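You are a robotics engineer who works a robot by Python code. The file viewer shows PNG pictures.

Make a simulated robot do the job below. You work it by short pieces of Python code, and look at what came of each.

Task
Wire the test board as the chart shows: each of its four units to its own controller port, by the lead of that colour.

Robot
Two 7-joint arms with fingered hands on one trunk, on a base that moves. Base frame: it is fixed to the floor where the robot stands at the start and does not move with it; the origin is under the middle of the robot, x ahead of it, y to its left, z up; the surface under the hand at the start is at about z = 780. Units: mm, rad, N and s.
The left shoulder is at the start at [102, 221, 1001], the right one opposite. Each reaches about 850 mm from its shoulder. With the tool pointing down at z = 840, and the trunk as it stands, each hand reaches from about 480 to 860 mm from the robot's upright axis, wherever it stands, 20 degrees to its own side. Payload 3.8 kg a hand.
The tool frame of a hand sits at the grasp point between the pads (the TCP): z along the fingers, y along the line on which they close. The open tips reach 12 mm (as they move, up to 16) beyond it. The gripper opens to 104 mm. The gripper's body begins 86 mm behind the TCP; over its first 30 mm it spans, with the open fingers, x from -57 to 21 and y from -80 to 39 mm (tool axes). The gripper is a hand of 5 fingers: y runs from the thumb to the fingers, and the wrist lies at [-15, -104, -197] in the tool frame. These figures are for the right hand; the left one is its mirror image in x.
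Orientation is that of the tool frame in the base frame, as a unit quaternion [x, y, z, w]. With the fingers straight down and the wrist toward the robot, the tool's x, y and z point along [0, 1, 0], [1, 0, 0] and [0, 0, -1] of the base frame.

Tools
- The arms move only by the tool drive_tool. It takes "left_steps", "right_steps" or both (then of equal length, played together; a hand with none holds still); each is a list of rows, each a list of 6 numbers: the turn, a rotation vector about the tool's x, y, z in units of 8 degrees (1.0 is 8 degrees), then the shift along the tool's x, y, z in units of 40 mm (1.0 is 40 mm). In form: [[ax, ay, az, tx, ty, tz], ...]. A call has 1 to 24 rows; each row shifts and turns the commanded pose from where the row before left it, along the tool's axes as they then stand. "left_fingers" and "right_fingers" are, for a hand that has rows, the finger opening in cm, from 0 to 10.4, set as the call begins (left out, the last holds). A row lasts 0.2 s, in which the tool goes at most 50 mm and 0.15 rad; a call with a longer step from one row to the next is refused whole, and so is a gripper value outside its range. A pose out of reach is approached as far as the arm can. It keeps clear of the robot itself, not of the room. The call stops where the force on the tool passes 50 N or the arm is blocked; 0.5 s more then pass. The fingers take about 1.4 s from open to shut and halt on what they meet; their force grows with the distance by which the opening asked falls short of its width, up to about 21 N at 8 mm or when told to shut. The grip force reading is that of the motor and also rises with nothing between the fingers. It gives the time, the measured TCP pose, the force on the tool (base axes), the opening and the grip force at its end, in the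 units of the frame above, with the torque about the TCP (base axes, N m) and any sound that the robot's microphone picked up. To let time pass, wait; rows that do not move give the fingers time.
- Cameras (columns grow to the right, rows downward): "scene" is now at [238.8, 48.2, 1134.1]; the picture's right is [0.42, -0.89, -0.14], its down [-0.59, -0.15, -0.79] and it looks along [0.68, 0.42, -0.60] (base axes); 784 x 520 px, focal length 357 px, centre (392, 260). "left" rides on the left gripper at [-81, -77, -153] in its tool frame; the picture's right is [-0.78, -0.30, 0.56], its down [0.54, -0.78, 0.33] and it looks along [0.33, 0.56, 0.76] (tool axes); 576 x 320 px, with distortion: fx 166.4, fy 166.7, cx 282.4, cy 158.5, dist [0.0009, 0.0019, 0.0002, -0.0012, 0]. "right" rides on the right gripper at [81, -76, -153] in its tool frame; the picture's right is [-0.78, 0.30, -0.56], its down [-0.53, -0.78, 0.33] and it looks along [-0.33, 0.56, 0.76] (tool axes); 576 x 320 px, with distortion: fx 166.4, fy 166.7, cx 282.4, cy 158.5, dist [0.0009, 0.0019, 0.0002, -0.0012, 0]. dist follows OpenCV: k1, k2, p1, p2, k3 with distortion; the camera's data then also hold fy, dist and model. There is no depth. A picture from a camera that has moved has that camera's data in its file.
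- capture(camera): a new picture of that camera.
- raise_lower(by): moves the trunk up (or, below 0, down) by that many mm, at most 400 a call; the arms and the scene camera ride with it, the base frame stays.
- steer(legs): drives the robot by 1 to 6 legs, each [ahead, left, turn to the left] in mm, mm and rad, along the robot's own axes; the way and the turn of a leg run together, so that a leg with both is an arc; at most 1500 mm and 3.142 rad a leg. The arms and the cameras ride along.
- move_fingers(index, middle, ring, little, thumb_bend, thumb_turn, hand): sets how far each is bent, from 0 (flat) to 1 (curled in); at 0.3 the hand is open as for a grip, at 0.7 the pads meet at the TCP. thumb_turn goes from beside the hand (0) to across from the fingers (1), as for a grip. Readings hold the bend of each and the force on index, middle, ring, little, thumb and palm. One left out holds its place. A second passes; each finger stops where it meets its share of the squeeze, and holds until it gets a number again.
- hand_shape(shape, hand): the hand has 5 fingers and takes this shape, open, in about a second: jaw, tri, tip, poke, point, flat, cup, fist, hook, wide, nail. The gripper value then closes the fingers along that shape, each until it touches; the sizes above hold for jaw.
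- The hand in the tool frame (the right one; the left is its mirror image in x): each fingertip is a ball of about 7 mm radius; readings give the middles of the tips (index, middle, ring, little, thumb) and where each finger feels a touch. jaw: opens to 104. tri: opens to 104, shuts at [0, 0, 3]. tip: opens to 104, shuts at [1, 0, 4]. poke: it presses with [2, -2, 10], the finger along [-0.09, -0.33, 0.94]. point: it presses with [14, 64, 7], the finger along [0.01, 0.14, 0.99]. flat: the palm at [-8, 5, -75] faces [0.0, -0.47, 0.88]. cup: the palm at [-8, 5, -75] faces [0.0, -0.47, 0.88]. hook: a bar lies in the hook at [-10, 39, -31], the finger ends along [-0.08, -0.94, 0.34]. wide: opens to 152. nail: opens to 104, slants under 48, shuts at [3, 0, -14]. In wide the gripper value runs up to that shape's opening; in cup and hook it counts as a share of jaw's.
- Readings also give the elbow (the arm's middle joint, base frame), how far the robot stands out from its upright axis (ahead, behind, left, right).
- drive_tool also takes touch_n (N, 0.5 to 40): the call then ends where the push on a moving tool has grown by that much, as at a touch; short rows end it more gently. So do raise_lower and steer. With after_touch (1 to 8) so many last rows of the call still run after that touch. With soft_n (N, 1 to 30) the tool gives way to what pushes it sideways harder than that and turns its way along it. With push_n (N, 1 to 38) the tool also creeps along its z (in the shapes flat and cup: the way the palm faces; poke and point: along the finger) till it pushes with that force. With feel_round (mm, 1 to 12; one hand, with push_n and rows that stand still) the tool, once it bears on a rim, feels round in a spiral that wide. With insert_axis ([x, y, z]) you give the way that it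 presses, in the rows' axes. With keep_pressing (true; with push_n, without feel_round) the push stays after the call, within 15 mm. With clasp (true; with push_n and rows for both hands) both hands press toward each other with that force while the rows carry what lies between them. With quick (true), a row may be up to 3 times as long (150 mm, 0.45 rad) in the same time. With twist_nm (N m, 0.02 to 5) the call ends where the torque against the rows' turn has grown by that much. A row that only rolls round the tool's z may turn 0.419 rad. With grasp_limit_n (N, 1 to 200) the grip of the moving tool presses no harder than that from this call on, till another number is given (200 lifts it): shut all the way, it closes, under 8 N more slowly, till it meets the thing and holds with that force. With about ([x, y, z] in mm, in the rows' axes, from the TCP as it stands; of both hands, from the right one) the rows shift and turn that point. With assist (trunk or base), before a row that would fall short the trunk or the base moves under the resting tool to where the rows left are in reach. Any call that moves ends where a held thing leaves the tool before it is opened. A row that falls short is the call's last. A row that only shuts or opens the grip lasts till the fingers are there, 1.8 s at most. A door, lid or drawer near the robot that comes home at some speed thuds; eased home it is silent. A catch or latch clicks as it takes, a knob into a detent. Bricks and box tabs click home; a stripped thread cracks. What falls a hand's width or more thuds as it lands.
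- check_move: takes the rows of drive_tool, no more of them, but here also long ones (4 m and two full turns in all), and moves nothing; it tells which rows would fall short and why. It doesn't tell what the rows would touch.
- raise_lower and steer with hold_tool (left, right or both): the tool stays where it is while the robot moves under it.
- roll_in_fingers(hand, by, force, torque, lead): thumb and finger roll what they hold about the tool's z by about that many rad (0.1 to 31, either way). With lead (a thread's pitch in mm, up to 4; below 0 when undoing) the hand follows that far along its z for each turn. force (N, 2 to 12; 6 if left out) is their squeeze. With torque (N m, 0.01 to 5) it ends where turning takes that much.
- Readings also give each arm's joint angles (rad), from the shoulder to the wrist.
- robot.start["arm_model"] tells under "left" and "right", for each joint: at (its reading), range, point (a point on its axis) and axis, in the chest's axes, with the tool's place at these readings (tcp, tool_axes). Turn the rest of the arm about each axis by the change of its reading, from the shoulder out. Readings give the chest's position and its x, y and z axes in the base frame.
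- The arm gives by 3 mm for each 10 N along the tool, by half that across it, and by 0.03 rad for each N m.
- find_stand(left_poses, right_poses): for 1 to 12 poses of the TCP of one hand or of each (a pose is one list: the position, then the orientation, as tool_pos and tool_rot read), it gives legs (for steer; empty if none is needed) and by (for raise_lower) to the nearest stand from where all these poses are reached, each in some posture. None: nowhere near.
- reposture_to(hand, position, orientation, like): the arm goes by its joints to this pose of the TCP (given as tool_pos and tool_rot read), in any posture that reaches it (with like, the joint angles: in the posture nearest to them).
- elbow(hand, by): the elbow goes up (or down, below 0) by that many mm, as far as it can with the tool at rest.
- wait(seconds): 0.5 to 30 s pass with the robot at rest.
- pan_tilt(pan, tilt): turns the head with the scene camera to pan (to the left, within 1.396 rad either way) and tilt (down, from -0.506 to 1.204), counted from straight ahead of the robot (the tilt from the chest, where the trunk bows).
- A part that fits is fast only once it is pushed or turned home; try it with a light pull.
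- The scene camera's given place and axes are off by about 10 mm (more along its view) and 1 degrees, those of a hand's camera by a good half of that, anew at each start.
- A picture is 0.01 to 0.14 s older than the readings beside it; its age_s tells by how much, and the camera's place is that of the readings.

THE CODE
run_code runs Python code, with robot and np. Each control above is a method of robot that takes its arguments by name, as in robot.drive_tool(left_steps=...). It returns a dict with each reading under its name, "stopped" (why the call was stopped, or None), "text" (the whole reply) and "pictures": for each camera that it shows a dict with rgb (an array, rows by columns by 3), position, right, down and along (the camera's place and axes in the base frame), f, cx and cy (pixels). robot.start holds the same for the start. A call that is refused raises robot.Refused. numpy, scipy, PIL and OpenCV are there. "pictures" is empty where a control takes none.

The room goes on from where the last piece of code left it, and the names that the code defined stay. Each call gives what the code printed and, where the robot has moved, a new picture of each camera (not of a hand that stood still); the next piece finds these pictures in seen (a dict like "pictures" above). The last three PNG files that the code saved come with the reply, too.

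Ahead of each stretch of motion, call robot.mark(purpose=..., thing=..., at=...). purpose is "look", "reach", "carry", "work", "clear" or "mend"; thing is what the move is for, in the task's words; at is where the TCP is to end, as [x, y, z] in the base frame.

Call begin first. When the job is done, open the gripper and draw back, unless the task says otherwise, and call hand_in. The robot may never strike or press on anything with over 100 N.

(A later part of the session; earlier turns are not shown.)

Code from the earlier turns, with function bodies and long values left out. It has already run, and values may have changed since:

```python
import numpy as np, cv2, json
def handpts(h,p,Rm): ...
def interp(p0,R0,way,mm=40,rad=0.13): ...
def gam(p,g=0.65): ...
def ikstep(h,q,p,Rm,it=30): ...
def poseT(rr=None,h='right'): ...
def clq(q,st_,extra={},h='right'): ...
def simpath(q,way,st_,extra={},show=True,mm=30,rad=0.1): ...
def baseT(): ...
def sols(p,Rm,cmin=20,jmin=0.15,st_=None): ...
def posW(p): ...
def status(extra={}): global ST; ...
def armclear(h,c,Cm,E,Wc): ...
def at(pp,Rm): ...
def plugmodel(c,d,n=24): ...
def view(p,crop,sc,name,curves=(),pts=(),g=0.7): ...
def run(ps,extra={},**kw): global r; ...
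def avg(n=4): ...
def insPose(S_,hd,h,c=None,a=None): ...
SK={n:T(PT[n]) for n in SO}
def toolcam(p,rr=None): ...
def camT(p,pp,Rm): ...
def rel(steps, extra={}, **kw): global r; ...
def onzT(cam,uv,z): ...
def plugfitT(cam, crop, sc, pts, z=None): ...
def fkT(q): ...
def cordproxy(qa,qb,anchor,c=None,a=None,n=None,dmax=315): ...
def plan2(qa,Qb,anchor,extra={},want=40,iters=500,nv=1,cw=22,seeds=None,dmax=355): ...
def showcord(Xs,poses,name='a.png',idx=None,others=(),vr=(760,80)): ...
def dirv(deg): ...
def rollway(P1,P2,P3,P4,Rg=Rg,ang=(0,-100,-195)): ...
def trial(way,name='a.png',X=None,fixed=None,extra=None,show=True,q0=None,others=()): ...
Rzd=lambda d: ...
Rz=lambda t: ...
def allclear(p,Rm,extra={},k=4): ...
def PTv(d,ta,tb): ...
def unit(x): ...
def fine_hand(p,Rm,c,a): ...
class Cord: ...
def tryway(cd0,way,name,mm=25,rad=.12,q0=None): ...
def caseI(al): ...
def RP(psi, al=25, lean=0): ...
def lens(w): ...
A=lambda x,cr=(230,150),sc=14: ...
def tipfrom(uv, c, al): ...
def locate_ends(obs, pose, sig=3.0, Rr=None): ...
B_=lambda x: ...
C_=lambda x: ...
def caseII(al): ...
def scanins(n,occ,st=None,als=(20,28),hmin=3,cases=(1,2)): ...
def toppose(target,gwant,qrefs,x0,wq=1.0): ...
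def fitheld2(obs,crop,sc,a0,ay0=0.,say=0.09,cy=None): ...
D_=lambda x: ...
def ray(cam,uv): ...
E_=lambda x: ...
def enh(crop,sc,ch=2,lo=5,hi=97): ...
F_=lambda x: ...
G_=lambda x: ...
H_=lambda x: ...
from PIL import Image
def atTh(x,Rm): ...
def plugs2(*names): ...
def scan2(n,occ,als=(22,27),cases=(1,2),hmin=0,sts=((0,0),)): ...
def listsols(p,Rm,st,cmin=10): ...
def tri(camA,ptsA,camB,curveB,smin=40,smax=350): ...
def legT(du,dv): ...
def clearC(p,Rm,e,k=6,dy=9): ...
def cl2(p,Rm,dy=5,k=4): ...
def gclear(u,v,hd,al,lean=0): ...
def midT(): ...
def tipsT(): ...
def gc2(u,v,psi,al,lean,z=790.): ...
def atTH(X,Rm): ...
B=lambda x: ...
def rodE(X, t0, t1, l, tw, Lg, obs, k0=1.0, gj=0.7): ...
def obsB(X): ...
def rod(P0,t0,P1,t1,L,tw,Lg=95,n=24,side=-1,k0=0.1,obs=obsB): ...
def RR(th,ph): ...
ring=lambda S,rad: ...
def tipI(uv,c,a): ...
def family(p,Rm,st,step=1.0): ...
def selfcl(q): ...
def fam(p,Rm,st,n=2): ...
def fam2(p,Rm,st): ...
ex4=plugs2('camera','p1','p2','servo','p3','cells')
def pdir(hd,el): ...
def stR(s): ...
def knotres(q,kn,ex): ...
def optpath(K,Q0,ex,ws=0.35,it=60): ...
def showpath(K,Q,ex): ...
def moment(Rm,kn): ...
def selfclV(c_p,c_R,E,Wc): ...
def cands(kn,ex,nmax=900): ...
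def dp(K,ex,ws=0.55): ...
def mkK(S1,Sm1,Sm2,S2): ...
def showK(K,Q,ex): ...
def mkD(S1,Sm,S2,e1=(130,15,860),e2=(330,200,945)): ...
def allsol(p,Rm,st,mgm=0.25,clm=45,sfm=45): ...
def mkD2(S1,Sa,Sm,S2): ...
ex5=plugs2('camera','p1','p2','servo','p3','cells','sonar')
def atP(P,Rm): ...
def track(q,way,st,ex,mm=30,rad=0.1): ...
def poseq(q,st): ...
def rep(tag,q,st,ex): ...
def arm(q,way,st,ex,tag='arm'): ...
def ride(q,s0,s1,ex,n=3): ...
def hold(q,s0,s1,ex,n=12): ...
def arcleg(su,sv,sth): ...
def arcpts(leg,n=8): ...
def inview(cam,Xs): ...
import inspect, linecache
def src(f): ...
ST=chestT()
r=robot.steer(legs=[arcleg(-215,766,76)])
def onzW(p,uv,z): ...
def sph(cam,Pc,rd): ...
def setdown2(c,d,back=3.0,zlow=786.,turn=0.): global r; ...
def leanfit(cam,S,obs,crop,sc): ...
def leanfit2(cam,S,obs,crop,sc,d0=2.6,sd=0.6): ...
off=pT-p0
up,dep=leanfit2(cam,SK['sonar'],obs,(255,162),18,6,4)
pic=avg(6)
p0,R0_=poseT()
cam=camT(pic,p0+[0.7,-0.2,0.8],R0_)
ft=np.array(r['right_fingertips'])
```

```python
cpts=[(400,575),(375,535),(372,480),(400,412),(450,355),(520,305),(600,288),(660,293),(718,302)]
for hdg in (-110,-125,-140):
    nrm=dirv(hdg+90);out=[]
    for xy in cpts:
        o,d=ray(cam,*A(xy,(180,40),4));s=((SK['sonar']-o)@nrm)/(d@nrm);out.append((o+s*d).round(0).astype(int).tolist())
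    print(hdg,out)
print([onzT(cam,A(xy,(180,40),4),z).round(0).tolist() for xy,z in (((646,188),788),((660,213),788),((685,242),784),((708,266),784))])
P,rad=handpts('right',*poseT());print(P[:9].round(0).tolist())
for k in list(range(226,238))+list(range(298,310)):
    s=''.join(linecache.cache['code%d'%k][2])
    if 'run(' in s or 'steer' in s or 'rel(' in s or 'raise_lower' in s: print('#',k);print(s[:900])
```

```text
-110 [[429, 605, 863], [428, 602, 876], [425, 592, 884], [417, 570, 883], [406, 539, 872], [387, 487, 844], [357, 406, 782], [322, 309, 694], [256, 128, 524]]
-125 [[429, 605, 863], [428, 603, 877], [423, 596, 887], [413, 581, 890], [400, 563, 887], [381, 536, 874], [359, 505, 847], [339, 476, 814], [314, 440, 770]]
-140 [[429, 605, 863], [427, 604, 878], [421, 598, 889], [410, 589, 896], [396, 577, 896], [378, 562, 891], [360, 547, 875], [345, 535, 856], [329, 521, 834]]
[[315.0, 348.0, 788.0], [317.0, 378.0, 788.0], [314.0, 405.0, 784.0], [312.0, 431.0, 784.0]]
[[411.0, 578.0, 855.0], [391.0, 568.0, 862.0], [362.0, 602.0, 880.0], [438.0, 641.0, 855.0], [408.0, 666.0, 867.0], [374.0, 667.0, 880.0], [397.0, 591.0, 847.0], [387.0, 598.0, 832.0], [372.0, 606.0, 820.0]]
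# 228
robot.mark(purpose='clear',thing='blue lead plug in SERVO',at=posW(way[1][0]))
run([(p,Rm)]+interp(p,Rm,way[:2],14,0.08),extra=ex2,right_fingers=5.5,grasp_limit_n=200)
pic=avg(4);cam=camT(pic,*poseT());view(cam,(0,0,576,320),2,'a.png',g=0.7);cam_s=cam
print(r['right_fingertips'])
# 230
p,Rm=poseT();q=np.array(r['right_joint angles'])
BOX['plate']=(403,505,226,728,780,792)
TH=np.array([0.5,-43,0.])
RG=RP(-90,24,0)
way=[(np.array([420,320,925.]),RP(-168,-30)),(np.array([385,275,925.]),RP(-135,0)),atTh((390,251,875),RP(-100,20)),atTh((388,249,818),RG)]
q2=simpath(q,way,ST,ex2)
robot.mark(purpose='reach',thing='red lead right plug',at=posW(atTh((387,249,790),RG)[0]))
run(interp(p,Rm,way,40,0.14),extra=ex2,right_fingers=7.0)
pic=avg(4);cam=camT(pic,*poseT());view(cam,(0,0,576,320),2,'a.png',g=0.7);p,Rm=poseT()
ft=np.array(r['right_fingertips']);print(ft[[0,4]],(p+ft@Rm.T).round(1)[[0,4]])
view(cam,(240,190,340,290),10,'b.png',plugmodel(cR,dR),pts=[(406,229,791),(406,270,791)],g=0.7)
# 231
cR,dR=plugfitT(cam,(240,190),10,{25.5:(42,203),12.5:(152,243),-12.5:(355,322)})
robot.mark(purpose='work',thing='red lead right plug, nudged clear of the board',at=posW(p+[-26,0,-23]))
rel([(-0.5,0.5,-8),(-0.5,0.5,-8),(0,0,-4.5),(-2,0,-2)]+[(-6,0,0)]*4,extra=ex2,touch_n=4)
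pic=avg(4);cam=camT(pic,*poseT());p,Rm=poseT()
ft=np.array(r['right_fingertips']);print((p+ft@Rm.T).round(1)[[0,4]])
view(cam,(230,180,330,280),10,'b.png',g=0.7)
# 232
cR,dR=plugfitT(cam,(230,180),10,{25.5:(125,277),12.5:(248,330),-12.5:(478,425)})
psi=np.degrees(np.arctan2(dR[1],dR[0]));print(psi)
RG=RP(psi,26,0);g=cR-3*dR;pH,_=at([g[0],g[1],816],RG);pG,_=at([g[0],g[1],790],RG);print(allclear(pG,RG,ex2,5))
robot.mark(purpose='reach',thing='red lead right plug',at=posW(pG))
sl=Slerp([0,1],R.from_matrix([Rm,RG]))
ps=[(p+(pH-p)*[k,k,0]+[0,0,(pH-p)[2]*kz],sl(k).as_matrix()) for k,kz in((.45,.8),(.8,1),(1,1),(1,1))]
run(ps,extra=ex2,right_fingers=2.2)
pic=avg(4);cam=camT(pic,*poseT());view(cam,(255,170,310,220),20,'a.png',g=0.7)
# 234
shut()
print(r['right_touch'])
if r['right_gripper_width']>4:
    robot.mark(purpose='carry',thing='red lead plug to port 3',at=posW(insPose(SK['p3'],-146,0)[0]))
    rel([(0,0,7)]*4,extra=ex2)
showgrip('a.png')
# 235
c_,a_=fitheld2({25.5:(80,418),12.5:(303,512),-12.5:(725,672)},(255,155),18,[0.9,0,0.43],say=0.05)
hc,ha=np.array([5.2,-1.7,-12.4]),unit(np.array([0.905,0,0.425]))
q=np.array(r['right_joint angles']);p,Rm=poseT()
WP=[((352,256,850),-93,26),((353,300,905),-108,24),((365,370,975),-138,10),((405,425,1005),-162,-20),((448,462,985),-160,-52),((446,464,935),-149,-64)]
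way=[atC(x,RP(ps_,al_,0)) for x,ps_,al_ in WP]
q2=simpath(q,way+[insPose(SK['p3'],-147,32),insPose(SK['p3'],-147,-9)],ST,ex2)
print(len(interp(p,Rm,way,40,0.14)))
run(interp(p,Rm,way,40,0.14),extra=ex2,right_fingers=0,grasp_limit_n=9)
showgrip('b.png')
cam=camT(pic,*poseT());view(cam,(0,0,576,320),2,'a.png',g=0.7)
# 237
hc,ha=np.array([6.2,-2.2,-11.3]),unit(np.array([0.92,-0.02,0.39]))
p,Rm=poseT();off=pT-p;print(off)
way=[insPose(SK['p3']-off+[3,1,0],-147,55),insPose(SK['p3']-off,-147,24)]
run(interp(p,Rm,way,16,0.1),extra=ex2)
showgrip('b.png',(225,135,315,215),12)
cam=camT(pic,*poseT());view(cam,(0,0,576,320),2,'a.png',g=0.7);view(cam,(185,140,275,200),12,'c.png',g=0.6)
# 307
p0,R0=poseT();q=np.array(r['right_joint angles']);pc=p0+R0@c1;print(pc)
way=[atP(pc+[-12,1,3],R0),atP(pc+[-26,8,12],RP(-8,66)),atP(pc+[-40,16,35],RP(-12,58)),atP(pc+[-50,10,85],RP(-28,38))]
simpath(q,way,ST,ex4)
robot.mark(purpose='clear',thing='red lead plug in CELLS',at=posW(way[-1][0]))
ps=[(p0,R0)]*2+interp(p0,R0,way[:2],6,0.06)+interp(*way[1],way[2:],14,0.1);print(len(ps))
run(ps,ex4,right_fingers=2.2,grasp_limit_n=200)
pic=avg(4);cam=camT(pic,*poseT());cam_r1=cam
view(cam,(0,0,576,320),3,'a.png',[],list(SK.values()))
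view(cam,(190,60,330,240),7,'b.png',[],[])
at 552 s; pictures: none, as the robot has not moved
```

```python
p0,R0_=poseT();q0=np.array(r['right_joint angles']);c1=np.array([2.8,-2.2,-14.4]);pc=p0+R0_@c1;print(pc)
def psial(Rm):
    y=Rm[:,1];psi=np.degrees(np.arctan2(y[1],y[0]))+90;d=dirv(psi);return psi,np.degrees(np.arctan2(Rm[:,2]@d,-Rm[2,2])),np.degrees(np.arcsin(y[2]))
print(psial(R0_))
bp,bt=baseT();s0=(bp[0],bp[1],bt,1223.)
wayR=[atP(pc+[-8,4,3],RP(-21,66)),atP(pc+[-17,11,11],RP(-22,62)),atP(pc+[-26,19,30],RP(-25,55)),atP(pc+[-32,22,70],RP(-36,44)),atP(pc+[-42,15,110],RP(-62,33)),atP((365,610,985),RP(-92,26))]
q=q0
for w in wayR:
    q=arm(q,[w],s0,ex5);print('      ',allclear(*w,ex5,3),(handpts('right',*w)[0][:2]).round(0).tolist())
qR=q
for s1 in [(-203,470,76,1223.),(-240,460,76,1223.),(-272,420,76,1223.)]:
    print('=====',s1);ride(qR,s0,s1,ex5,5)
    q=arm(qR,[atP((322,352,880),RP(-95,26)),atP((316,355,818),RP(-95,26)),atP((316,355,789),RP(-95,26))],s1,ex5)
```

```text
[426.49 607.39 853.43]
(np.float64(-21.77883230806688), np.float64(67.54376457855001), np.float64(-1.004917892282802))
  arm    [-214, 763, 76] P [418, 611, 856] pin [0.04, -0.04, -1.0] q [-0.79, 1.84, -0.58, 1.86, -2.11, 1.4, 1.36] E [301, 733, 1242] arm 75 hand 10 scanbody self 317
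        mg 0.36 arm 75 hand 10 err 0.0 q2min 1.84
       [(10.4, 'scanbody', 13), (16.0, 'scanor', 13), (17.4, 'pl_sonar', 9)] [[404.0, 581.0, 859.0], [384.0, 572.0, 867.0]]
  arm    [-214, 763, 76] P [409, 618, 864] pin [-0.03, -0.02, -1.0] q [-0.74, 1.93, -0.64, 1.93, -2.03, 1.31, 1.33] E [299, 750, 1263] arm 89 hand 5 scanbody self 313
        mg 0.41 arm 89 hand 5 err 0.0 q2min 1.93
       [(5.0, 'scanbody', 12), (11.1, 'scanor', 12), (20.9, 'rl_cells', 3)] [[395.0, 589.0, 867.0], [375.0, 579.0, 876.0]]
  arm    [-214, 763, 76] P [400, 626, 883] pin [-0.14, 0.04, -0.99] q [-0.62, 2.08, -0.76, 2.01, -1.86, 1.16, 1.22] E [289, 770, 1303] arm 103 hand -0 scanbody self 301
        mg 0.47 arm 97 hand -0 err 0.0 q2min 2.01
       [(-0.4, 'scanbody', 12), (14.0, 'scanor', 12), (24.5, 'rl_cells', 3)] [[384.0, 597.0, 886.0], [366.0, 588.0, 897.0]]
  arm    [-214, 763, 76] P [394, 629, 923] pin [-0.28, 0.17, -0.94] q [-0.39, 2.26, -0.95, 2.02, -1.46, 1.02, 0.83] E [264, 769, 1362] arm 109 hand 32 scanor self 279
        mg 0.31 arm 109 hand 15 err 0.0 q2min 2.15
       [(31.5, 'scanor', 8), (37.3, 'scanbody', 8), (40.0, 'wingB', 1)] [[374.0, 603.0, 927.0], [355.0, 597.0, 940.0]]
  arm    [-214, 763, 76] P [384, 622, 963] pin [-0.26, 0.43, -0.86] q [-0.12, 2.28, -1.14, 1.82, -0.92, 1.21, 0.46] E [251, 726, 1385] arm 74 hand 69 wingB self 278
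        mg 0.28 arm 74 hand 38 err 0.0 q2min 2.27
       [(68.9, 'wingB', 0), (69.0, 'scanor', 7), (74.1, 'chart2', 20)] [[355.0, 608.0, 967.0], [337.0, 608.0, 982.0]]
  arm    [-214, 763, 76] P [365, 610, 985] pin [-0.0, 0.6, -0.8] q [0.05, 2.26, -1.36, 1.62, -0.52, 1.39, 0.43] E [247, 692, 1384] arm 81 hand 58 tower self 283
        mg 0.29 arm 70 hand 58 err 0.0 q2min 2.26
       [(58.1, 'tower', 1), (81.9, 'scanor', 0), (81.9, 'wall', 20)] [[332.0, 612.0, 989.0], [316.0, 619.0, 1004.0]]
===== (-203, 470, 76, 1223.0)
  ride   [-212, 704, 76] P [367, 552, 985] pin [-0.0, 0.6, -0.8] q [0.05, 2.26, -1.36, 1.62, -0.52, 1.39, 0.43] E [250, 633, 1384] arm 79 hand 78 wingB self 283
  ride   [-210, 646, 76] P [369, 493, 985] pin [-0.0, 0.6, -0.8] q [0.05, 2.26, -1.36, 1.62, -0.52, 1.39, 0.43] E [252, 575, 1384] arm 77 hand 77 wall self 283
  ride   [-207, 587, 76] P [372, 435, 985] pin [-0.0, 0.6, -0.8] q [0.05, 2.26, -1.36, 1.62, -0.52, 1.39, 0.43] E [254, 516, 1384] arm 75 hand 73 rib2 self 283
  ride   [-205, 529, 76] P [374, 376, 985] pin [-0.0, 0.6, -0.8] q [0.05, 2.26, -1.36, 1.62, -0.52, 1.39, 0.43] E [256, 458, 1384] arm 73 hand 73 wall self 283
  ride   [-203, 470, 76] P [376, 318, 985] pin [-0.0, 0.6, -0.8] q [0.05, 2.26, -1.36, 1.62, -0.52, 1.39, 0.43] E [259, 399, 1384] arm 70 hand 71 wall self 283
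  arm    [-203, 470, 76] P [322, 352, 880] pin [0.03, 0.6, -0.8] q [-0.02, 2.05, -1.27, 1.71, -0.56, 1.16, 0.65] E [288, 400, 1330] arm 120 hand 56 rib2 self 308
  arm    [-203, 470, 76] P [316, 355, 818] pin [0.03, 0.6, -0.8] q [-0.06, 1.86, -1.22, 1.6, -0.62, 1.11, 0.7] E [303, 396, 1276] arm 95 hand 28 table self 324
  arm    [-203, 470, 76] P [316, 355, 789] pin [0.03, 0.6, -0.8] q [-0.07, 1.77, -1.2, 1.52, -0.66, 1.1, 0.72] E [306, 392, 1248] arm 71 hand -1 table self 328
        mg 0.34 arm 71 hand -1 err 0.0 q2min 1.77
===== (-240, 460, 76, 1223.0)
  ride   [-219, 702, 76] P [360, 550, 985] pin [-0.0, 0.6, -0.8] q [0.05, 2.26, -1.36, 1.62, -0.52, 1.39, 0.43] E [242, 631, 1384] arm 87 hand 75 tower self 283
  ride   [-224, 642, 76] P [355, 489, 985] pin [-0.0, 0.6, -0.8] q [0.05, 2.26, -1.36, 1.62, -0.52, 1.39, 0.43] E [237, 571, 1384] arm 92 hand 80 wingB self 283
  ride   [-230, 581, 76] P [350, 429, 985] pin [-0.0, 0.6, -0.8] q [0.05, 2.26, -1.36, 1.62, -0.52, 1.39, 0.43] E [232, 510, 1384] arm 97 hand 51 rib2 self 283
  ride   [-235, 521, 76] P [344, 368, 985] pin [-0.0, 0.6, -0.8] q [0.05, 2.26, -1.36, 1.62, -0.52, 1.39, 0.43] E [227, 450, 1384] arm 102 hand 64 rib2 self 283
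  ride   [-240, 460, 76] P [339, 308, 985] pin [-0.0, 0.6, -0.8] q [0.05, 2.26, -1.36, 1.62, -0.52, 1.39, 0.43] E [222, 389, 1384] arm 107 hand 82 chart self 283
  arm    [-240, 460, 76] P [322, 352, 880] pin [0.03, 0.6, -0.8] q [-0.03, 1.99, -1.21, 1.55, -0.56, 1.27, 0.63] E [257, 391, 1312] arm 120 hand 56 rib2 self 314
  arm    [-240, 460, 76] P [316, 355, 818] pin [0.03, 0.6, -0.8] q [-0.07, 1.8, -1.15, 1.43, -0.64, 1.23, 0.69] E [269, 385, 1258] arm 95 hand 28 table self 327
  arm    [-240, 460, 76] P [316, 355, 789] pin [0.03, 0.6, -0.8] q [-0.08, 1.7, -1.12, 1.35, -0.69, 1.23, 0.7] E [270, 382, 1229] arm 71 hand -1 table self 329
        mg 0.37 arm 71 hand -1 err 0.0 q2min 1.70
===== (-272, 420, 76, 1223.0)
  ride   [-226, 694, 76] P [353, 542, 985] pin [-0.0, 0.6, -0.8] q [0.05, 2.26, -1.36, 1.62, -0.52, 1.39, 0.43] E [236, 623, 1384] arm 93 hand 76 tower self 283
  ride   [-237, 626, 76] P [342, 473, 985] pin [-0.0, 0.6, -0.8] q [0.05, 2.26, -1.36, 1.62, -0.52, 1.39, 0.43] E [224, 555, 1384] arm 105 hand 62 rib2 self 283
  ride   [-249, 557, 76] P [330, 405, 985] pin [-0.0, 0.6, -0.8] q [0.05, 2.26, -1.36, 1.62, -0.52, 1.39, 0.43] E [213, 486, 1384] arm 116 hand 33 rib2 self 283
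  ride   [-260, 489, 76] P [319, 336, 985] pin [-0.0, 0.6, -0.8] q [0.05, 2.26, -1.36, 1.62, -0.52, 1.39, 0.43] E [201, 418, 1384] arm 128 hand 56 rib2 self 283
  ride   [-272, 420, 76] P [307, 268, 985] pin [-0.0, 0.6, -0.8] q [0.05, 2.26, -1.36, 1.62, -0.52, 1.39, 0.43] E [190, 349, 1384] arm 139 hand 54 chart self 283
  arm    [-272, 420, 76] P [322, 352, 880] pin [0.03, 0.6, -0.8] q [-0.08, 1.89, -1.02, 1.38, -0.62, 1.41, 0.71] E [233, 355, 1285] arm 120 hand 56 rib2 self 321
  arm    [-272, 420, 76] P [316, 355, 818] pin [0.03, 0.6, -0.8] q [-0.12, 1.69, -0.93, 1.26, -0.75, 1.39, 0.76] E [239, 347, 1229] arm 95 hand 28 table self 329
  arm    [-272, 420, 76] P [316, 355, 789] pin [0.03, 0.6, -0.8] q [-0.11, 1.58, -0.88, 1.16, -0.84, 1.41, 0.78] E [238, 343, 1197] arm 71 hand -1 table self 328
        mg 0.37 arm 71 hand -1 err 0.0 q2min 1.58
at 552 s; pictures: none, as the robot has not moved
```

```python
cordY=np.array([[429,605,856],[429,605,864],[428,603,877],[423,596,887],[412,581,891],[399,563,888],[380,537,876],[358,507,850],[338,480,818],[318,452,788]],float)
cY_=np.vstack([np.linspace(a,b,8) for a,b in zip(cordY,cordY[1:])])
def idxpts(p,Rm):
    J=np.array([[4,17,-14.5],[4,31,-18],[5,47,-35],[6,26,-78]]);X=np.vstack([np.linspace(a,b,6) for a,b in zip(J,J[1:])]);return p+X@Rm.T
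def cordcl(p,Rm): return np.linalg.norm(idxpts(p,Rm)[:,None]-cY_[None],axis=-1).min()-10.5
def evalway(way):
    pp,RR_=poseT();out=[]
    for w in way:
        ps=interp(pp,RR_,[w],3,0.02);cl=[allclear(*x,ex5,1)[0] for x in ps];out.append((min(cl),round(min(cordcl(*x) for x in ps),1)));pp,RR_=w
    return out
for way in ([atP(pc+[-6,5,5],RP(-25,66)),atP(pc+[-11,11,15],RP(-31,63)),atP(pc+[-15,17,35],RP(-38,56)),atP(pc+[-22,20,70],RP(-48,44))],
            [atP(pc+[-5,6,6],RP(-26,66)),atP(pc+[-8,14,17],RP(-33,63)),atP(pc+[-10,22,36],RP(-40,58)),atP(pc+[-18,26,70],RP(-50,46))],
            [atP(pc+[-7,5,6],RP(-27,67)),atP(pc+[-13,11,17],RP(-35,66)),atP(pc+[-18,18,38],RP(-42,60)),atP(pc+[-26,22,70],RP(-52,46))]):
    print(evalway(way))
```

```text
[((10.2, 'pl_sonar', 9), np.float64(7.5)), ((12.8, 'rl_cells', 4), np.float64(9.1)), ((13.6, 'scanbody', 12), np.float64(12.2)), ((19.1, 'scanbody', 12), np.float64(16.7))]
[((9.7, 'pl_sonar', 9), np.float64(7.0)), ((11.0, 'rl_cells', 4), np.float64(7.6)), ((18.3, 'scanbody', 12), np.float64(9.8)), ((26.2, 'scanbody', 12), np.float64(17.0))]
[((10.1, 'pl_sonar', 9), np.float64(7.7)), ((11.9, 'rl_cells', 4), np.float64(10.5)), ((14.3, 'scanbody', 12), np.float64(14.6)), ((19.7, 'scanbody', 12), np.float64(21.4))]
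at 552 s; pictures: none, as the robot has not moved
```

```python
wayR=[atP(pc+[-7,5,6],RP(-27,67)),atP(pc+[-13,11,17],RP(-35,66)),atP(pc+[-18,18,38],RP(-42,60)),atP(pc+[-26,22,72],RP(-52,46))]
simpath(q0,wayR,ST,ex5)
robot.mark(purpose='clear',thing='yellow lead plug in SONAR',at=posW(wayR[-1][0]))
ps=[(p0,R0_)]*3+interp(p0,R0_,wayR[:2],6,0.06)+interp(*wayR[1],wayR[2:],10,0.07);print(len(ps))
run(ps,ex5,right_fingers=2.2,grasp_limit_n=200)
pic=avg(4);cam=camT(pic,*poseT());cam_y1=cam
view(cam,(0,0,576,320),2.5,'a.png',[],[])
view(cam,(200,120,380,320),6,'b.png',[],[],g=0.6)
```

```text
-> [429.33 604.91 851.22] q [-0.77, 1.82, -0.54, 1.8, -2.01, 1.44, 1.31] elbow [ 300.29  725.42 1238.66] arm 72 (end 72) hand 12 ('rl_cells', 4) err 0.0
   -> [422.07 609.7  862.01] q [-0.71, 1.85, -0.55, 1.77, -1.83, 1.45, 1.25] elbow [ 299.67  730.76 1248.72] arm 62 (end 62) hand 13 ('rl_cells', 4) err 0.0
   -> [415.25 616.35 881.8 ] q [-0.58, 1.98, -0.68, 1.79, -1.59, 1.35, 1.12] elbow [ 293.89  746.56 1284.61] arm 62 (end 62) hand 14 ('scanbody', 12) err 0.0
   -> [403.94 621.41 913.41] q [-0.32, 2.14, -0.92, 1.81, -1.24, 1.23, 0.79] elbow [ 275.22  741.9  1340.76] arm 63 (end 64) hand 26 ('scanbody', 12) err 0.0
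16
stop: None t 555.8 tcpT [403.4  621.54 914.5 ] z-axis [0.45, -0.56, -0.69] F [ 0.04 -0.31  0.  ] w 22.6 grip 0.1 [0.1, 0.0, 0.1, 0.0, 0.1, 0.1]
   q [-0.3, 2.143, -0.932, 1.82, -1.251, 1.225, 0.792] elbow [ 274.32  740.02 1341.8 ] armcl 67 hand 46 ('scanbody', 8) chest [-217.57  754.85 1223.5 ]
   ['stops so far: 1']
   pinch [398.3  629.22 926.58] err [-0.54  0.13  1.09] rot 0.006
at 556 s; pictures: scene, right, a.png, b.png
```

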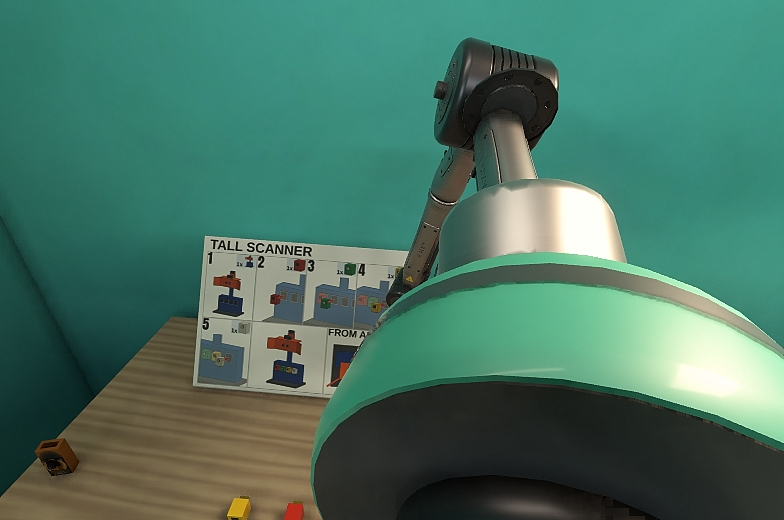

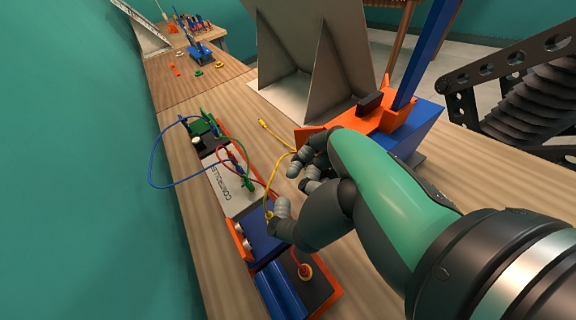

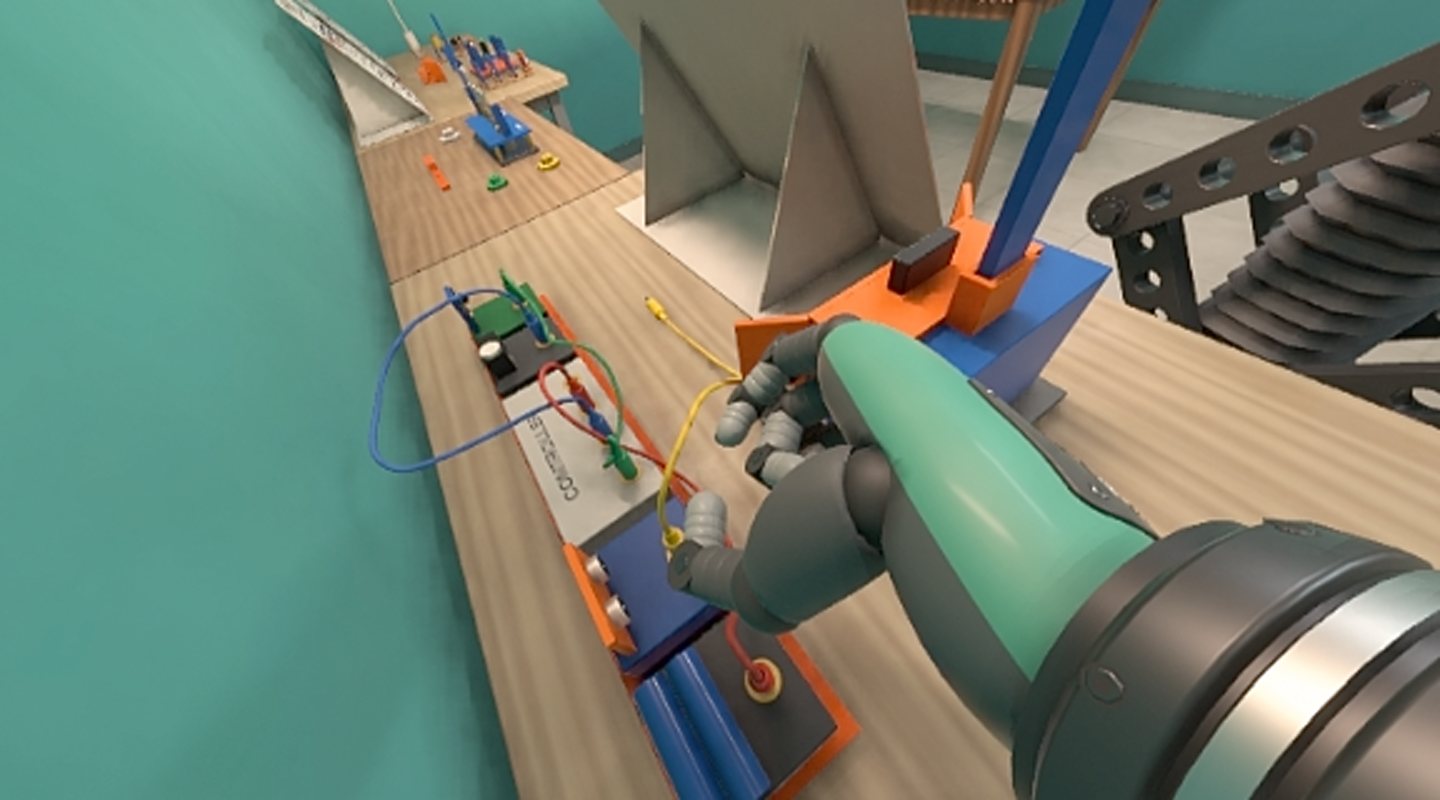

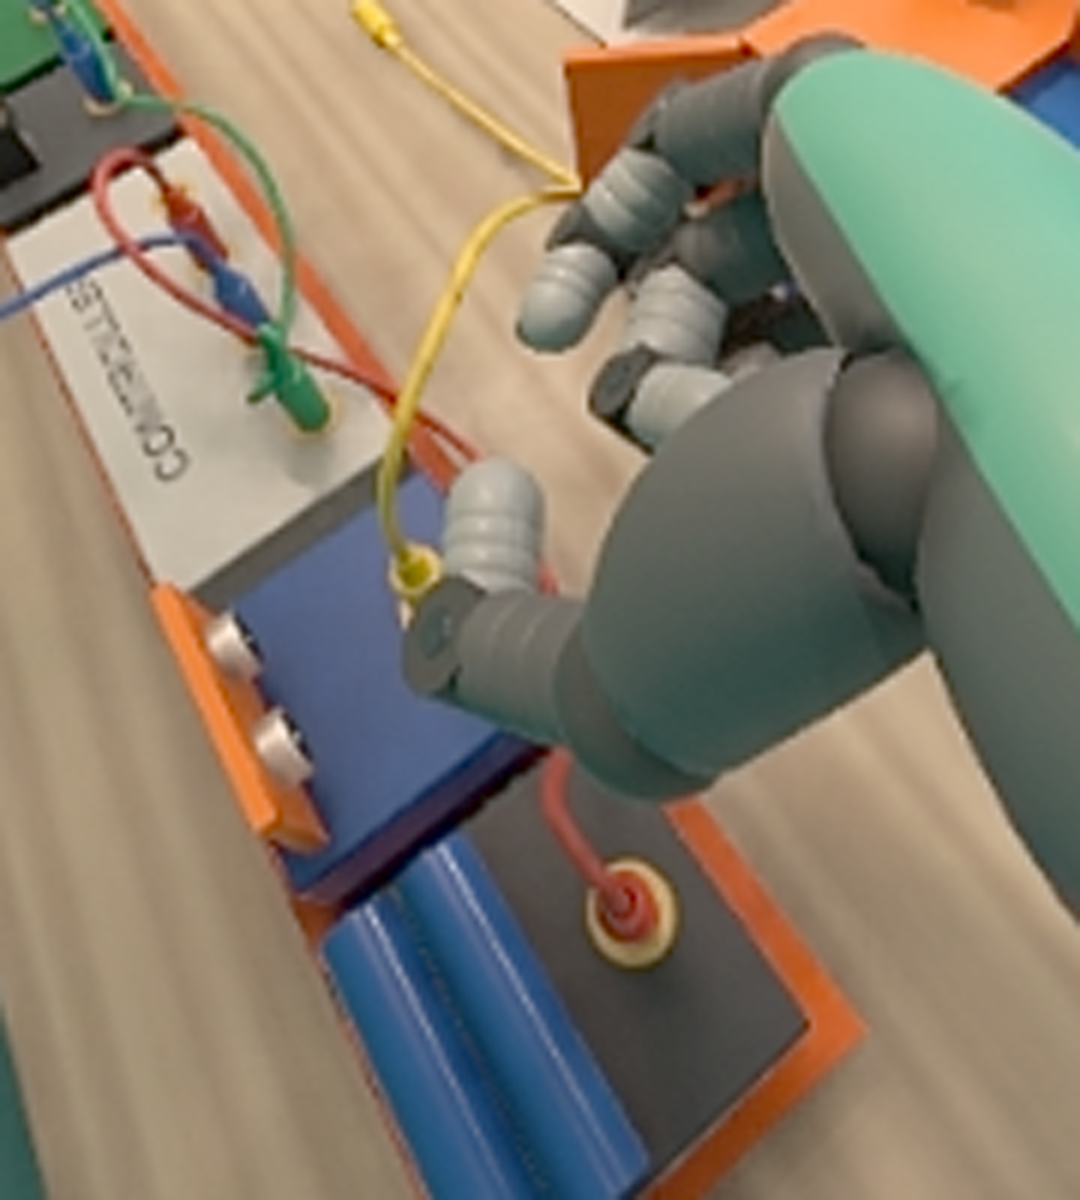

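```python
view(cam,(245,105,305,165),16,'a.png',[],[],g=0.7)
p0,R0_=poseT();q0=np.array(r['right_joint angles']);bp,bt=baseT();s0=(bp[0],bp[1],bt,1223.5)
c1,a1=np.array([5.2,-1.7,-12.4]),unit(np.array([0.905,0,0.425]))
wayU=[atP((385,630,955),RP(-72,34)),atP((365,628,968),RP(-92,26))]
qR=arm(q0,wayU,s0,ex5)
WP=[((318,357,850),-95,26),((330,365,905),-110,24),((355,385,965),-138,10),((400,405,995),-162,-20),((445,420,980),-163,-52),((445,423,935),-159,-64)]
for s1 in [(-203,470,76,1223.5),(-230,470,76,1223.5)]:
    print('=====',s1);ride(qR,s0,s1,ex5,3)
    q=arm(qR,[atP((322,352,880),RP(-95,26)),atP((316,355,789),RP(-95,26))],s1,ex5)
    q=arm(q,[atP(x,RP(ps_,al_)) for x,ps_,al_ in WP]+[insPose(SK['p4'],-158,h,c1,a1) for h in (55,24,-2,-10)],s1,ex5)
```

```text
arm    [-214, 763, 76] P [385, 630, 955] pin [0.31, -0.94, 0.15] q [-0.08, 2.19, -1.12, 1.69, -0.86, 1.33, 0.56] E [263, 713, 1364] arm 47 hand 48 chart2 self 291
  arm    [-214, 763, 76] P [365, 628, 968] pin [-0.03, -1.0, 0.01] q [0.06, 2.21, -1.3, 1.61, -0.56, 1.4, 0.51] E [255, 688, 1371] arm 68 hand 59 tower self 289
        mg 0.36 arm 47 hand 48 err 0.0 q2min 2.16
===== (-203, 470, 76, 1223.5)
  ride   [-210, 665, 76] P [369, 531, 968] pin [-0.03, -1.0, 0.01] q [0.06, 2.21, -1.3, 1.61, -0.56, 1.4, 0.51] E [259, 591, 1371] arm 77 hand 62 wingB self 289
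  ride   [-207, 568, 76] P [372, 433, 968] pin [-0.03, -1.0, 0.01] q [0.06, 2.21, -1.3, 1.61, -0.56, 1.4, 0.51] E [262, 494, 1371] arm 73 hand 74 wall self 289
  ride   [-203, 470, 76] P [376, 336, 968] pin [-0.03, -1.0, 0.01] q [0.06, 2.21, -1.3, 1.61, -0.56, 1.4, 0.51] E [266, 396, 1371] arm 70 hand 70 wall self 289
  arm    [-203, 470, 76] P [322, 352, 880] pin [-0.09, -1.0, 0.01] q [0.02, 2.05, -1.28, 1.71, -0.58, 1.17, 0.67] E [287, 396, 1329] arm 119 hand 57 rib2 self 309
  arm    [-203, 470, 76] P [316, 355, 789] pin [-0.09, -1.0, 0.01] q [-0.03, 1.76, -1.22, 1.52, -0.68, 1.11, 0.73] E [306, 390, 1248] arm 74 hand -0 table self 328
        mg 0.39 arm 74 hand -0 err 0.0 q2min 1.76
  arm    [-203, 470, 76] P [318, 357, 850] pin [-0.09, -1.0, 0.01] q [-0.01, 1.96, -1.25, 1.67, -0.61, 1.14, 0.7] E [296, 396, 1304] arm 119 hand 52 rib2 self 317
  arm    [-203, 470, 76] P [330, 365, 905] pin [-0.34, -0.94, -0.02] q [0.08, 2.09, -1.36, 1.64, -0.35, 1.25, 0.68] E [281, 389, 1341] arm 93 hand 49 rib2 self 304
  arm    [-203, 470, 76] P [355, 385, 965] pin [-0.72, -0.65, -0.26] q [0.29, 2.29, -1.6, 1.67, 0.05, 1.25, 0.66] E [242, 353, 1388] arm 90 hand 76 rib2 self 277
  arm    [-203, 470, 76] P [400, 405, 995] pin [-0.67, -0.22, -0.71] q [0.38, 2.54, -1.78, 1.93, 0.65, 0.91, 0.24] E [186, 331, 1432] arm 162 hand 96 chart self 239
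  arm    [-203, 470, 76] P [445, 420, 980] pin [-0.21, -0.07, -0.97] q [0.78, 2.53, -1.98, 2.01, 1.03, 0.73, -0.57] E [165, 252, 1382] arm 107 hand 86 chart self 227
  arm    [-203, 470, 76] P [445, 423, 935] pin [-0.01, -0.01, -1.0] q [1.08, 2.44, -2.21, 1.91, 1.04, 0.81, -0.91] E [174, 218, 1317] arm 72 hand 69 rl_p3 self 242
  arm    [-203, 470, 76] P [432, 421, 901] pin [0.0, -0.0, -1.0] q [1.18, 2.4, -2.34, 1.86, 1.04, 0.85, -1.0] E [181, 214, 1291] arm 50 hand 37 rl_p3 self 250
  arm    [-203, 470, 76] P [432, 421, 870] pin [-0.0, -0.0, -1.0] q [1.28, 2.33, -2.45, 1.79, 1.06, 0.87, -1.04] E [192, 215, 1265] arm 40 hand 10 rl_p3 self 260
  arm    [-203, 470, 76] P [432, 421, 844] pin [-0.0, -0.0, -1.0] q [1.44, 2.35, -2.54, 1.72, 0.97, 0.83, -1.02] E [186, 207, 1235] arm 30 hand 3 pl_p3 self 256
  arm    [-203, 470, 76] P [432, 421, 836] pin [-0.0, -0.0, -1.0] q [1.57, 2.44, -2.53, 1.69, 0.8, 0.75, -0.93] E [164, 193, 1212] arm 11 hand 3 pl_p3 self 239
        mg 0.03 arm 11 hand 3 err 0.0 q2min 1.83
===== (-230, 470, 76, 1223.5)
  ride   [-219, 665, 76] P [360, 531, 968] pin [-0.03, -1.0, 0.01] q [0.06, 2.21, -1.3, 1.61, -0.56, 1.4, 0.51] E [250, 591, 1371] arm 86 hand 62 wingB self 289
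  ride   [-225, 568, 76] P [354, 433, 968] pin [-0.03, -1.0, 0.01] q [0.06, 2.21, -1.3, 1.61, -0.56, 1.4, 0.51] E [244, 494, 1371] arm 91 hand 57 rib2 self 289
  ride   [-230, 470, 76] P [349, 336, 968] pin [-0.03, -1.0, 0.01] q [0.06, 2.21, -1.3, 1.61, -0.56, 1.4, 0.51] E [239, 396, 1371] arm 97 hand 82 rib2 self 289
  arm    [-230, 470, 76] P [322, 352, 880] pin [-0.09, -1.0, 0.01] q [0.02, 2.0, -1.26, 1.59, -0.58, 1.25, 0.64] E [265, 395, 1317] arm 119 hand 57 rib2 self 313
  arm    [-230, 470, 76] P [316, 355, 789] pin [-0.09, -1.0, 0.01] q [-0.03, 1.72, -1.2, 1.39, -0.68, 1.2, 0.7] E [280, 390, 1236] arm 74 hand -0 table self 329
        mg 0.41 arm 74 hand -0 err 0.0 q2min 1.72
  arm    [-230, 470, 76] P [318, 357, 850] pin [-0.09, -1.0, 0.01] q [-0.01, 1.92, -1.23, 1.55, -0.61, 1.22, 0.67] E [272, 395, 1292] arm 119 hand 52 rib2 self 320
  arm    [-230, 470, 76] P [330, 365, 905] pin [-0.34, -0.94, -0.02] q [0.06, 2.04, -1.33, 1.51, -0.35, 1.32, 0.66] E [260, 390, 1327] arm 93 hand 49 rib2 self 310
  arm    [-230, 470, 76] P [355, 385, 965] pin [-0.72, -0.65, -0.26] q [0.26, 2.23, -1.58, 1.54, 0.07, 1.31, 0.67] E [227, 359, 1373] arm 90 hand 76 rib2 self 286
  arm    [-230, 470, 76] P [400, 405, 995] pin [-0.67, -0.22, -0.71] q [0.59, 2.51, -1.77, 1.82, 0.39, 0.86, 0.47] E [155, 290, 1407] arm 162 hand 96 chart self 238
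  arm    [-230, 470, 76] P [445, 420, 980] pin [-0.21, -0.07, -0.97] q [0.97, 2.54, -1.96, 1.91, 0.78, 0.62, -0.36] E [132, 226, 1352] arm 107 hand 86 chart self 225
  arm    [-230, 470, 76] P [445, 423, 935] pin [-0.01, -0.01, -1.0] q [1.29, 2.5, -2.19, 1.82, 0.75, 0.68, -0.68] E [129, 195, 1280] arm 57 hand 69 rl_p3 self 230
  arm    [-230, 470, 76] P [432, 421, 901] pin [0.0, -0.0, -1.0] q [1.4, 2.48, -2.31, 1.78, 0.74, 0.71, -0.76] E [130, 191, 1254] arm 31 hand 37 rl_p3 self 232
  arm    [-230, 470, 76] P [432, 421, 870] pin [-0.0, -0.0, -1.0] q [1.49, 2.44, -2.4, 1.7, 0.74, 0.72, -0.8] E [138, 194, 1230] arm 16 hand 10 rl_p3 self 239
  arm    [-230, 470, 76] P [432, 421, 844] pin [0.0, -0.0, -1.0] q [1.58, 2.41, -2.49, 1.63, 0.74, 0.74, -0.83] E [144, 198, 1209] arm 6 hand 3 pl_p3 self 244
  arm    [-230, 470, 76] P [432, 421, 836] pin [-0.0, -0.0, -1.0] q [1.61, 2.4, -2.52, 1.6, 0.74, 0.75, -0.83] E [146, 199, 1202] arm 1 hand 3 pl_p3 self 245
        mg 0.03 arm 1 hand 3 err 0.0 q2min 1.79
at 556 s; pictures: a.png
```

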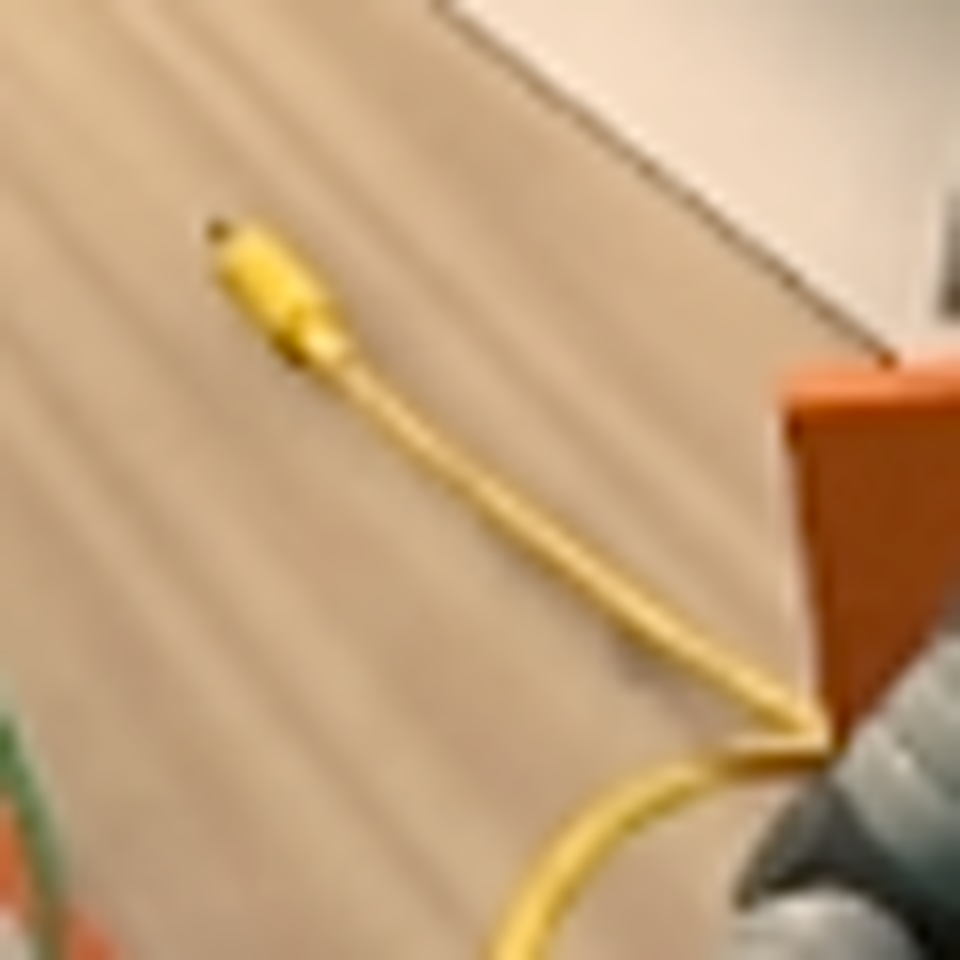

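```python
cF,dF=plugfitT(cam,(245,105),16,{25.5:(215,228),12.5:(243,255),-12.5:(303,323),-22.5:(335,355)});print(np.degrees(np.arctan2(dF[1],dF[0])))
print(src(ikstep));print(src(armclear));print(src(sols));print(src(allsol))
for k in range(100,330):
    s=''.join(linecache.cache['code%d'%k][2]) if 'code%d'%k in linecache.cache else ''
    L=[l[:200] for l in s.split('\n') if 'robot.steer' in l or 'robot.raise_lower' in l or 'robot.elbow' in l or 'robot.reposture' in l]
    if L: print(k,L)
```

```text
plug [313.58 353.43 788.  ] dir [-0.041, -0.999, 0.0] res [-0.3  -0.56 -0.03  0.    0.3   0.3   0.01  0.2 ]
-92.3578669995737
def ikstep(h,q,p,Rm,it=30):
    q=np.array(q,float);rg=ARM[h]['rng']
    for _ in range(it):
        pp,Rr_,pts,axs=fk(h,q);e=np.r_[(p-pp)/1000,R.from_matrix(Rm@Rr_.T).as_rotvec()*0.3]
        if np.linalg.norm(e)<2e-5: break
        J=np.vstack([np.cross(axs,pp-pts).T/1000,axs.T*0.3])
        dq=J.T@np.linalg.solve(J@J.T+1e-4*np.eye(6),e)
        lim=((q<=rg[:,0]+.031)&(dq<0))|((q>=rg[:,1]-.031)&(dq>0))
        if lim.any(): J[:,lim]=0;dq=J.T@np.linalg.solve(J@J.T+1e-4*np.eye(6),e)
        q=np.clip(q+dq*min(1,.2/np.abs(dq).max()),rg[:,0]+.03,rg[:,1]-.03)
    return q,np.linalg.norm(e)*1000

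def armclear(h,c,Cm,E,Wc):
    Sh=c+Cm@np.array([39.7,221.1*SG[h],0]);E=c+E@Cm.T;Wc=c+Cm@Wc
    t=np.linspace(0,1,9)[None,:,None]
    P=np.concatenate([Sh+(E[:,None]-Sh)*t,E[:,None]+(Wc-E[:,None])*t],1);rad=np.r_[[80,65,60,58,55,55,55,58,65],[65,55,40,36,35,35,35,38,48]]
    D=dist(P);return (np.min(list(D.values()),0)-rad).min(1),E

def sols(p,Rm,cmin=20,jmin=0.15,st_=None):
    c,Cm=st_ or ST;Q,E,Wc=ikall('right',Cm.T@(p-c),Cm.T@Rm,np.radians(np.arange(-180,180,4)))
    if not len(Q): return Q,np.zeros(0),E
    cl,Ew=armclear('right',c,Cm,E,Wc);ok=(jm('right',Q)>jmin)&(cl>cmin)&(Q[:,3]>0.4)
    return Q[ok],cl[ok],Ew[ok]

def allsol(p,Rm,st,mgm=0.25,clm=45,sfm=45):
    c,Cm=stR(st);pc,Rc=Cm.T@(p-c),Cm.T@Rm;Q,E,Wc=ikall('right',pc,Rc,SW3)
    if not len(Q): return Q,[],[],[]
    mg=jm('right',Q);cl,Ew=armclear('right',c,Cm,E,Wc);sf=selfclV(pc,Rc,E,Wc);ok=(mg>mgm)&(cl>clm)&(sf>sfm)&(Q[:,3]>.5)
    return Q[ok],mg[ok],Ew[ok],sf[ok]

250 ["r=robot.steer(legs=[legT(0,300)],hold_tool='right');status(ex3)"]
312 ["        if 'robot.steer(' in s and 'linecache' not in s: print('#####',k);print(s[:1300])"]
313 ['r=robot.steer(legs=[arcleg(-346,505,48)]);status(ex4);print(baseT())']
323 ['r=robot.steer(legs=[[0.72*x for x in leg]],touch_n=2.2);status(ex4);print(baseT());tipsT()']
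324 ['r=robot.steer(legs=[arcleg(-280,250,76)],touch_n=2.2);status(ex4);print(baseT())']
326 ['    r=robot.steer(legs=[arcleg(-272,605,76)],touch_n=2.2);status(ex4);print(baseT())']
at 556 s; pictures: none, as the robot has not moved
```

```python
s1=(-203,466,76,1223.)
for sock,hd in (('p3',-147),('p4',-158),('p4',-152)):
    p_,R_=insPose(SK[sock],hd,-8,c1,a1);Q,mg,E,sf=allsol(p_,R_,s1,0.03,-20,20)
    m=(Q[:,5]>0)&(Q[:,4]>0)&(Q[:,2]<0);print(sock,hd,m.sum())
    for q_ in Q[m][::2]: print('   ',q_.round(2).tolist(),'arm %.0f'%clq(q_,stR(s1),ex5)[0])
for hd in range(-175,-135,5):
    out=[]
    for h,dz in ((-2,0),(-10,0)):
        p_,R_=insPose(SK['p4'],hd,h,c1,a1);out.append(clearC(p_,R_,ex5,3,dy=9))
    p_,R_=insPose(SK['p4'],hd,-2,c1,a1)
    print(hd,'closed',out[0],'| open',allclear(p_,R_,ex5,3))
```

```text
p3 -147 25
    [-1.03, 1.84, -0.91, 1.64, 1.8, 1.64, -1.13] arm 80
    [-0.63, 1.78, -1.21, 1.64, 1.7, 1.55, -1.15] arm 80
    [-0.1, 1.77, -1.64, 1.64, 1.6, 1.45, -1.16] arm 80
    [0.4, 1.79, -2.04, 1.64, 1.5, 1.36, -1.15] arm 80
    [0.76, 1.86, -2.29, 1.64, 1.39, 1.26, -1.14] arm 80
    [1.0, 1.93, -2.43, 1.64, 1.28, 1.17, -1.12] arm 80
    [1.17, 2.02, -2.5, 1.64, 1.16, 1.08, -1.08] arm 74
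    [1.3, 2.1, -2.53, 1.64, 1.04, 0.99, -1.03] arm 65
    [1.41, 2.19, -2.53, 1.64, 0.9, 0.91, -0.96] arm 55
    [1.51, 2.28, -2.52, 1.64, 0.74, 0.84, -0.88] arm 43
    [1.61, 2.37, -2.5, 1.64, 0.57, 0.78, -0.77] arm 31
    [1.7, 2.45, -2.47, 1.64, 0.38, 0.74, -0.65] arm 19
    [1.78, 2.53, -2.43, 1.64, 0.17, 0.71, -0.51] arm 2
p4 -158 14
    [-1.03, 1.81, -0.95, 1.71, 1.95, 1.68, -1.12] arm 71
    [-0.55, 1.76, -1.33, 1.71, 1.85, 1.59, -1.16] arm 71
    [0.04, 1.76, -1.83, 1.71, 1.75, 1.49, -1.18] arm 71
    [0.51, 1.81, -2.2, 1.71, 1.66, 1.39, -1.19] arm 70
    [0.81, 1.89, -2.41, 1.71, 1.56, 1.29, -1.2] arm 65
    [1.01, 1.97, -2.51, 1.71, 1.46, 1.19, -1.19] arm 60
    [1.6, 2.48, -2.51, 1.71, 0.72, 0.71, -0.89] arm 6
p4 -152 13
    [-1.04, 1.78, -0.95, 1.63, 1.84, 1.69, -1.12] arm 77
    [-0.51, 1.74, -1.38, 1.63, 1.74, 1.6, -1.14] arm 77
    [0.11, 1.75, -1.91, 1.63, 1.64, 1.5, -1.15] arm 77
    [0.58, 1.8, -2.27, 1.63, 1.54, 1.4, -1.15] arm 77
    [0.86, 1.88, -2.45, 1.63, 1.44, 1.31, -1.14] arm 76
    [1.57, 2.41, -2.52, 1.63, 0.65, 0.81, -0.82] arm 21
    [1.65, 2.5, -2.48, 1.63, 0.47, 0.76, -0.7] arm 8
-175 closed [(1.0, 'pl_p3', 0), (3.7, 'rl_p3', 0), (18.1, 'board', 3)] | open [(-6.2, 'pl_p3', 0), (-3.7, 'rl_p3', 0), (18.1, 'board', 3)]
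-170 closed [(1.9, 'pl_p3', 0), (4.9, 'rl_p3', 0), (18.1, 'board', 3)] | open [(-3.8, 'pl_p3', 0), (-0.9, 'rl_p3', 0), (17.4, 'rl_servo', 4)]
-165 closed [(3.3, 'pl_p3', 0), (6.5, 'rl_p3', 0), (15.5, 'rl_servo', 4)] | open [(-1.1, 'pl_p3', 0), (1.9, 'rl_p3', 0), (12.3, 'rl_servo', 4)]
-160 closed [(5.0, 'pl_p3', 0), (8.3, 'rl_p3', 0), (10.8, 'rl_servo', 4)] | open [(1.7, 'pl_p3', 0), (4.8, 'rl_p3', 0), (7.2, 'rl_servo', 4)]
-155 closed [(6.4, 'rl_servo', 4), (6.8, 'pl_p3', 0), (10.2, 'rl_p3', 0)] | open [(2.5, 'rl_servo', 4), (4.5, 'pl_p3', 0), (7.7, 'rl_p3', 0)]
-150 closed [(2.7, 'rl_servo', 4), (8.8, 'pl_p3', 0), (11.9, 'pl_servo', 4)] | open [(-1.4, 'rl_servo', 4), (7.3, 'pl_p3', 0), (10.4, 'pl_servo', 4)]
-145 closed [(0.4, 'rl_servo', 4), (10.9, 'pl_p3', 0), (11.2, 'pl_servo', 4)] | open [(-2.9, 'rl_servo', 4), (10.0, 'pl_p3', 0), (10.2, 'pl_servo', 4)]
-140 closed [(0.0, 'rl_servo', 4), (11.2, 'pl_servo', 4), (13.0, 'pl_p3', 0)] | open [(-2.9, 'rl_servo', 4), (10.3, 'pl_servo', 4), (11.6, 'fservo', 3)]
at 556 s; pictures: none, as the robot has not moved
```

```python
robot.mark(purpose='reach',thing='yellow lead, free plug',at=posW(at((313.6,356,789),RP(-92,26))[0]))
p0,R0_=poseT()
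wayU=[atP((383,626,953),RP(-72,34)),atP((360,626,968),RP(-92,26))]
run(interp(p0,R0_,wayU,25,0.13),ex5)
q=np.array(r['right_joint angles']);bp,bt=baseT();s0=(bp[0],bp[1],bt,ST[0][2]);s1=(-203,470,76,ST[0][2])
cl=[clq(q,stR(tuple(np.array(s0)+(np.array(s1)-s0)*k/12)),ex5) for k in range(13)]
mn=min(min(c[0],c[1][0]) for c in cl);print('min clearance on the ride',mn)
if mn>35:
    r=robot.steer(legs=[arcleg(-203,470,76)]);status(ex5);print(baseT())
pic=avg(4);cam=camT(pic,*poseT());cam_y2=cam
view(cam,(0,0,576,320),2.5,'a.png',[],inview(cam,list(SK.values())))
```

```text
stop: None t 558.4 tcpT [357.73 623.48 952.4 ] z-axis [-0.02, -0.44, -0.9] F [ 0.08 -1.14  0.9 ] w 22.6 grip 0.1 [0.0, 0.1, 0.1, 0.0, 0.0, 0.0]
   q [0.063, 2.213, -1.306, 1.63, -0.553, 1.386, 0.508] elbow [ 252.97  689.36 1372.8 ] armcl 72 hand 52 ('tower', 1) chest [-217.44  755.03 1223.4 ]
   ['stops so far: 1']
   pinch [358.76 627.97 966.88] err [-0.54 -1.82 -2.18] rot 0.005
min clearance on the ride 54.00565971110393
stop: stopped in leg 1: the robot was blocked (the scanner: something stands in the base's way); the commanded pose is now the measured one t 565.1 tcpT [367.4  351.14 953.7 ] z-axis [-0.02, -0.44, -0.9] F [1.19 0.38 0.2 ] w 22.6 grip 0.0 [0.0, 0.0, 0.1, 0.0, 0.0, 0.0]
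   q [0.063, 2.215, -1.306, 1.63, -0.553, 1.386, 0.508] elbow [ 259.7  412.4 1374.7] armcl 76 hand 77 ('wall', 20) chest [-206.75  483.21 1223.6 ]
   ['the trunk leant on something, up to 4 N', 'stops so far: 2', "stopped in leg 1: the robot was blocked (the scanner: something stands in the base's way); the commanded pose is now the measured one"]
(array([-205.08,  492.36]), np.float64(75.52814686867906))
at 565 s; pictures: scene, right, left, a.png
```

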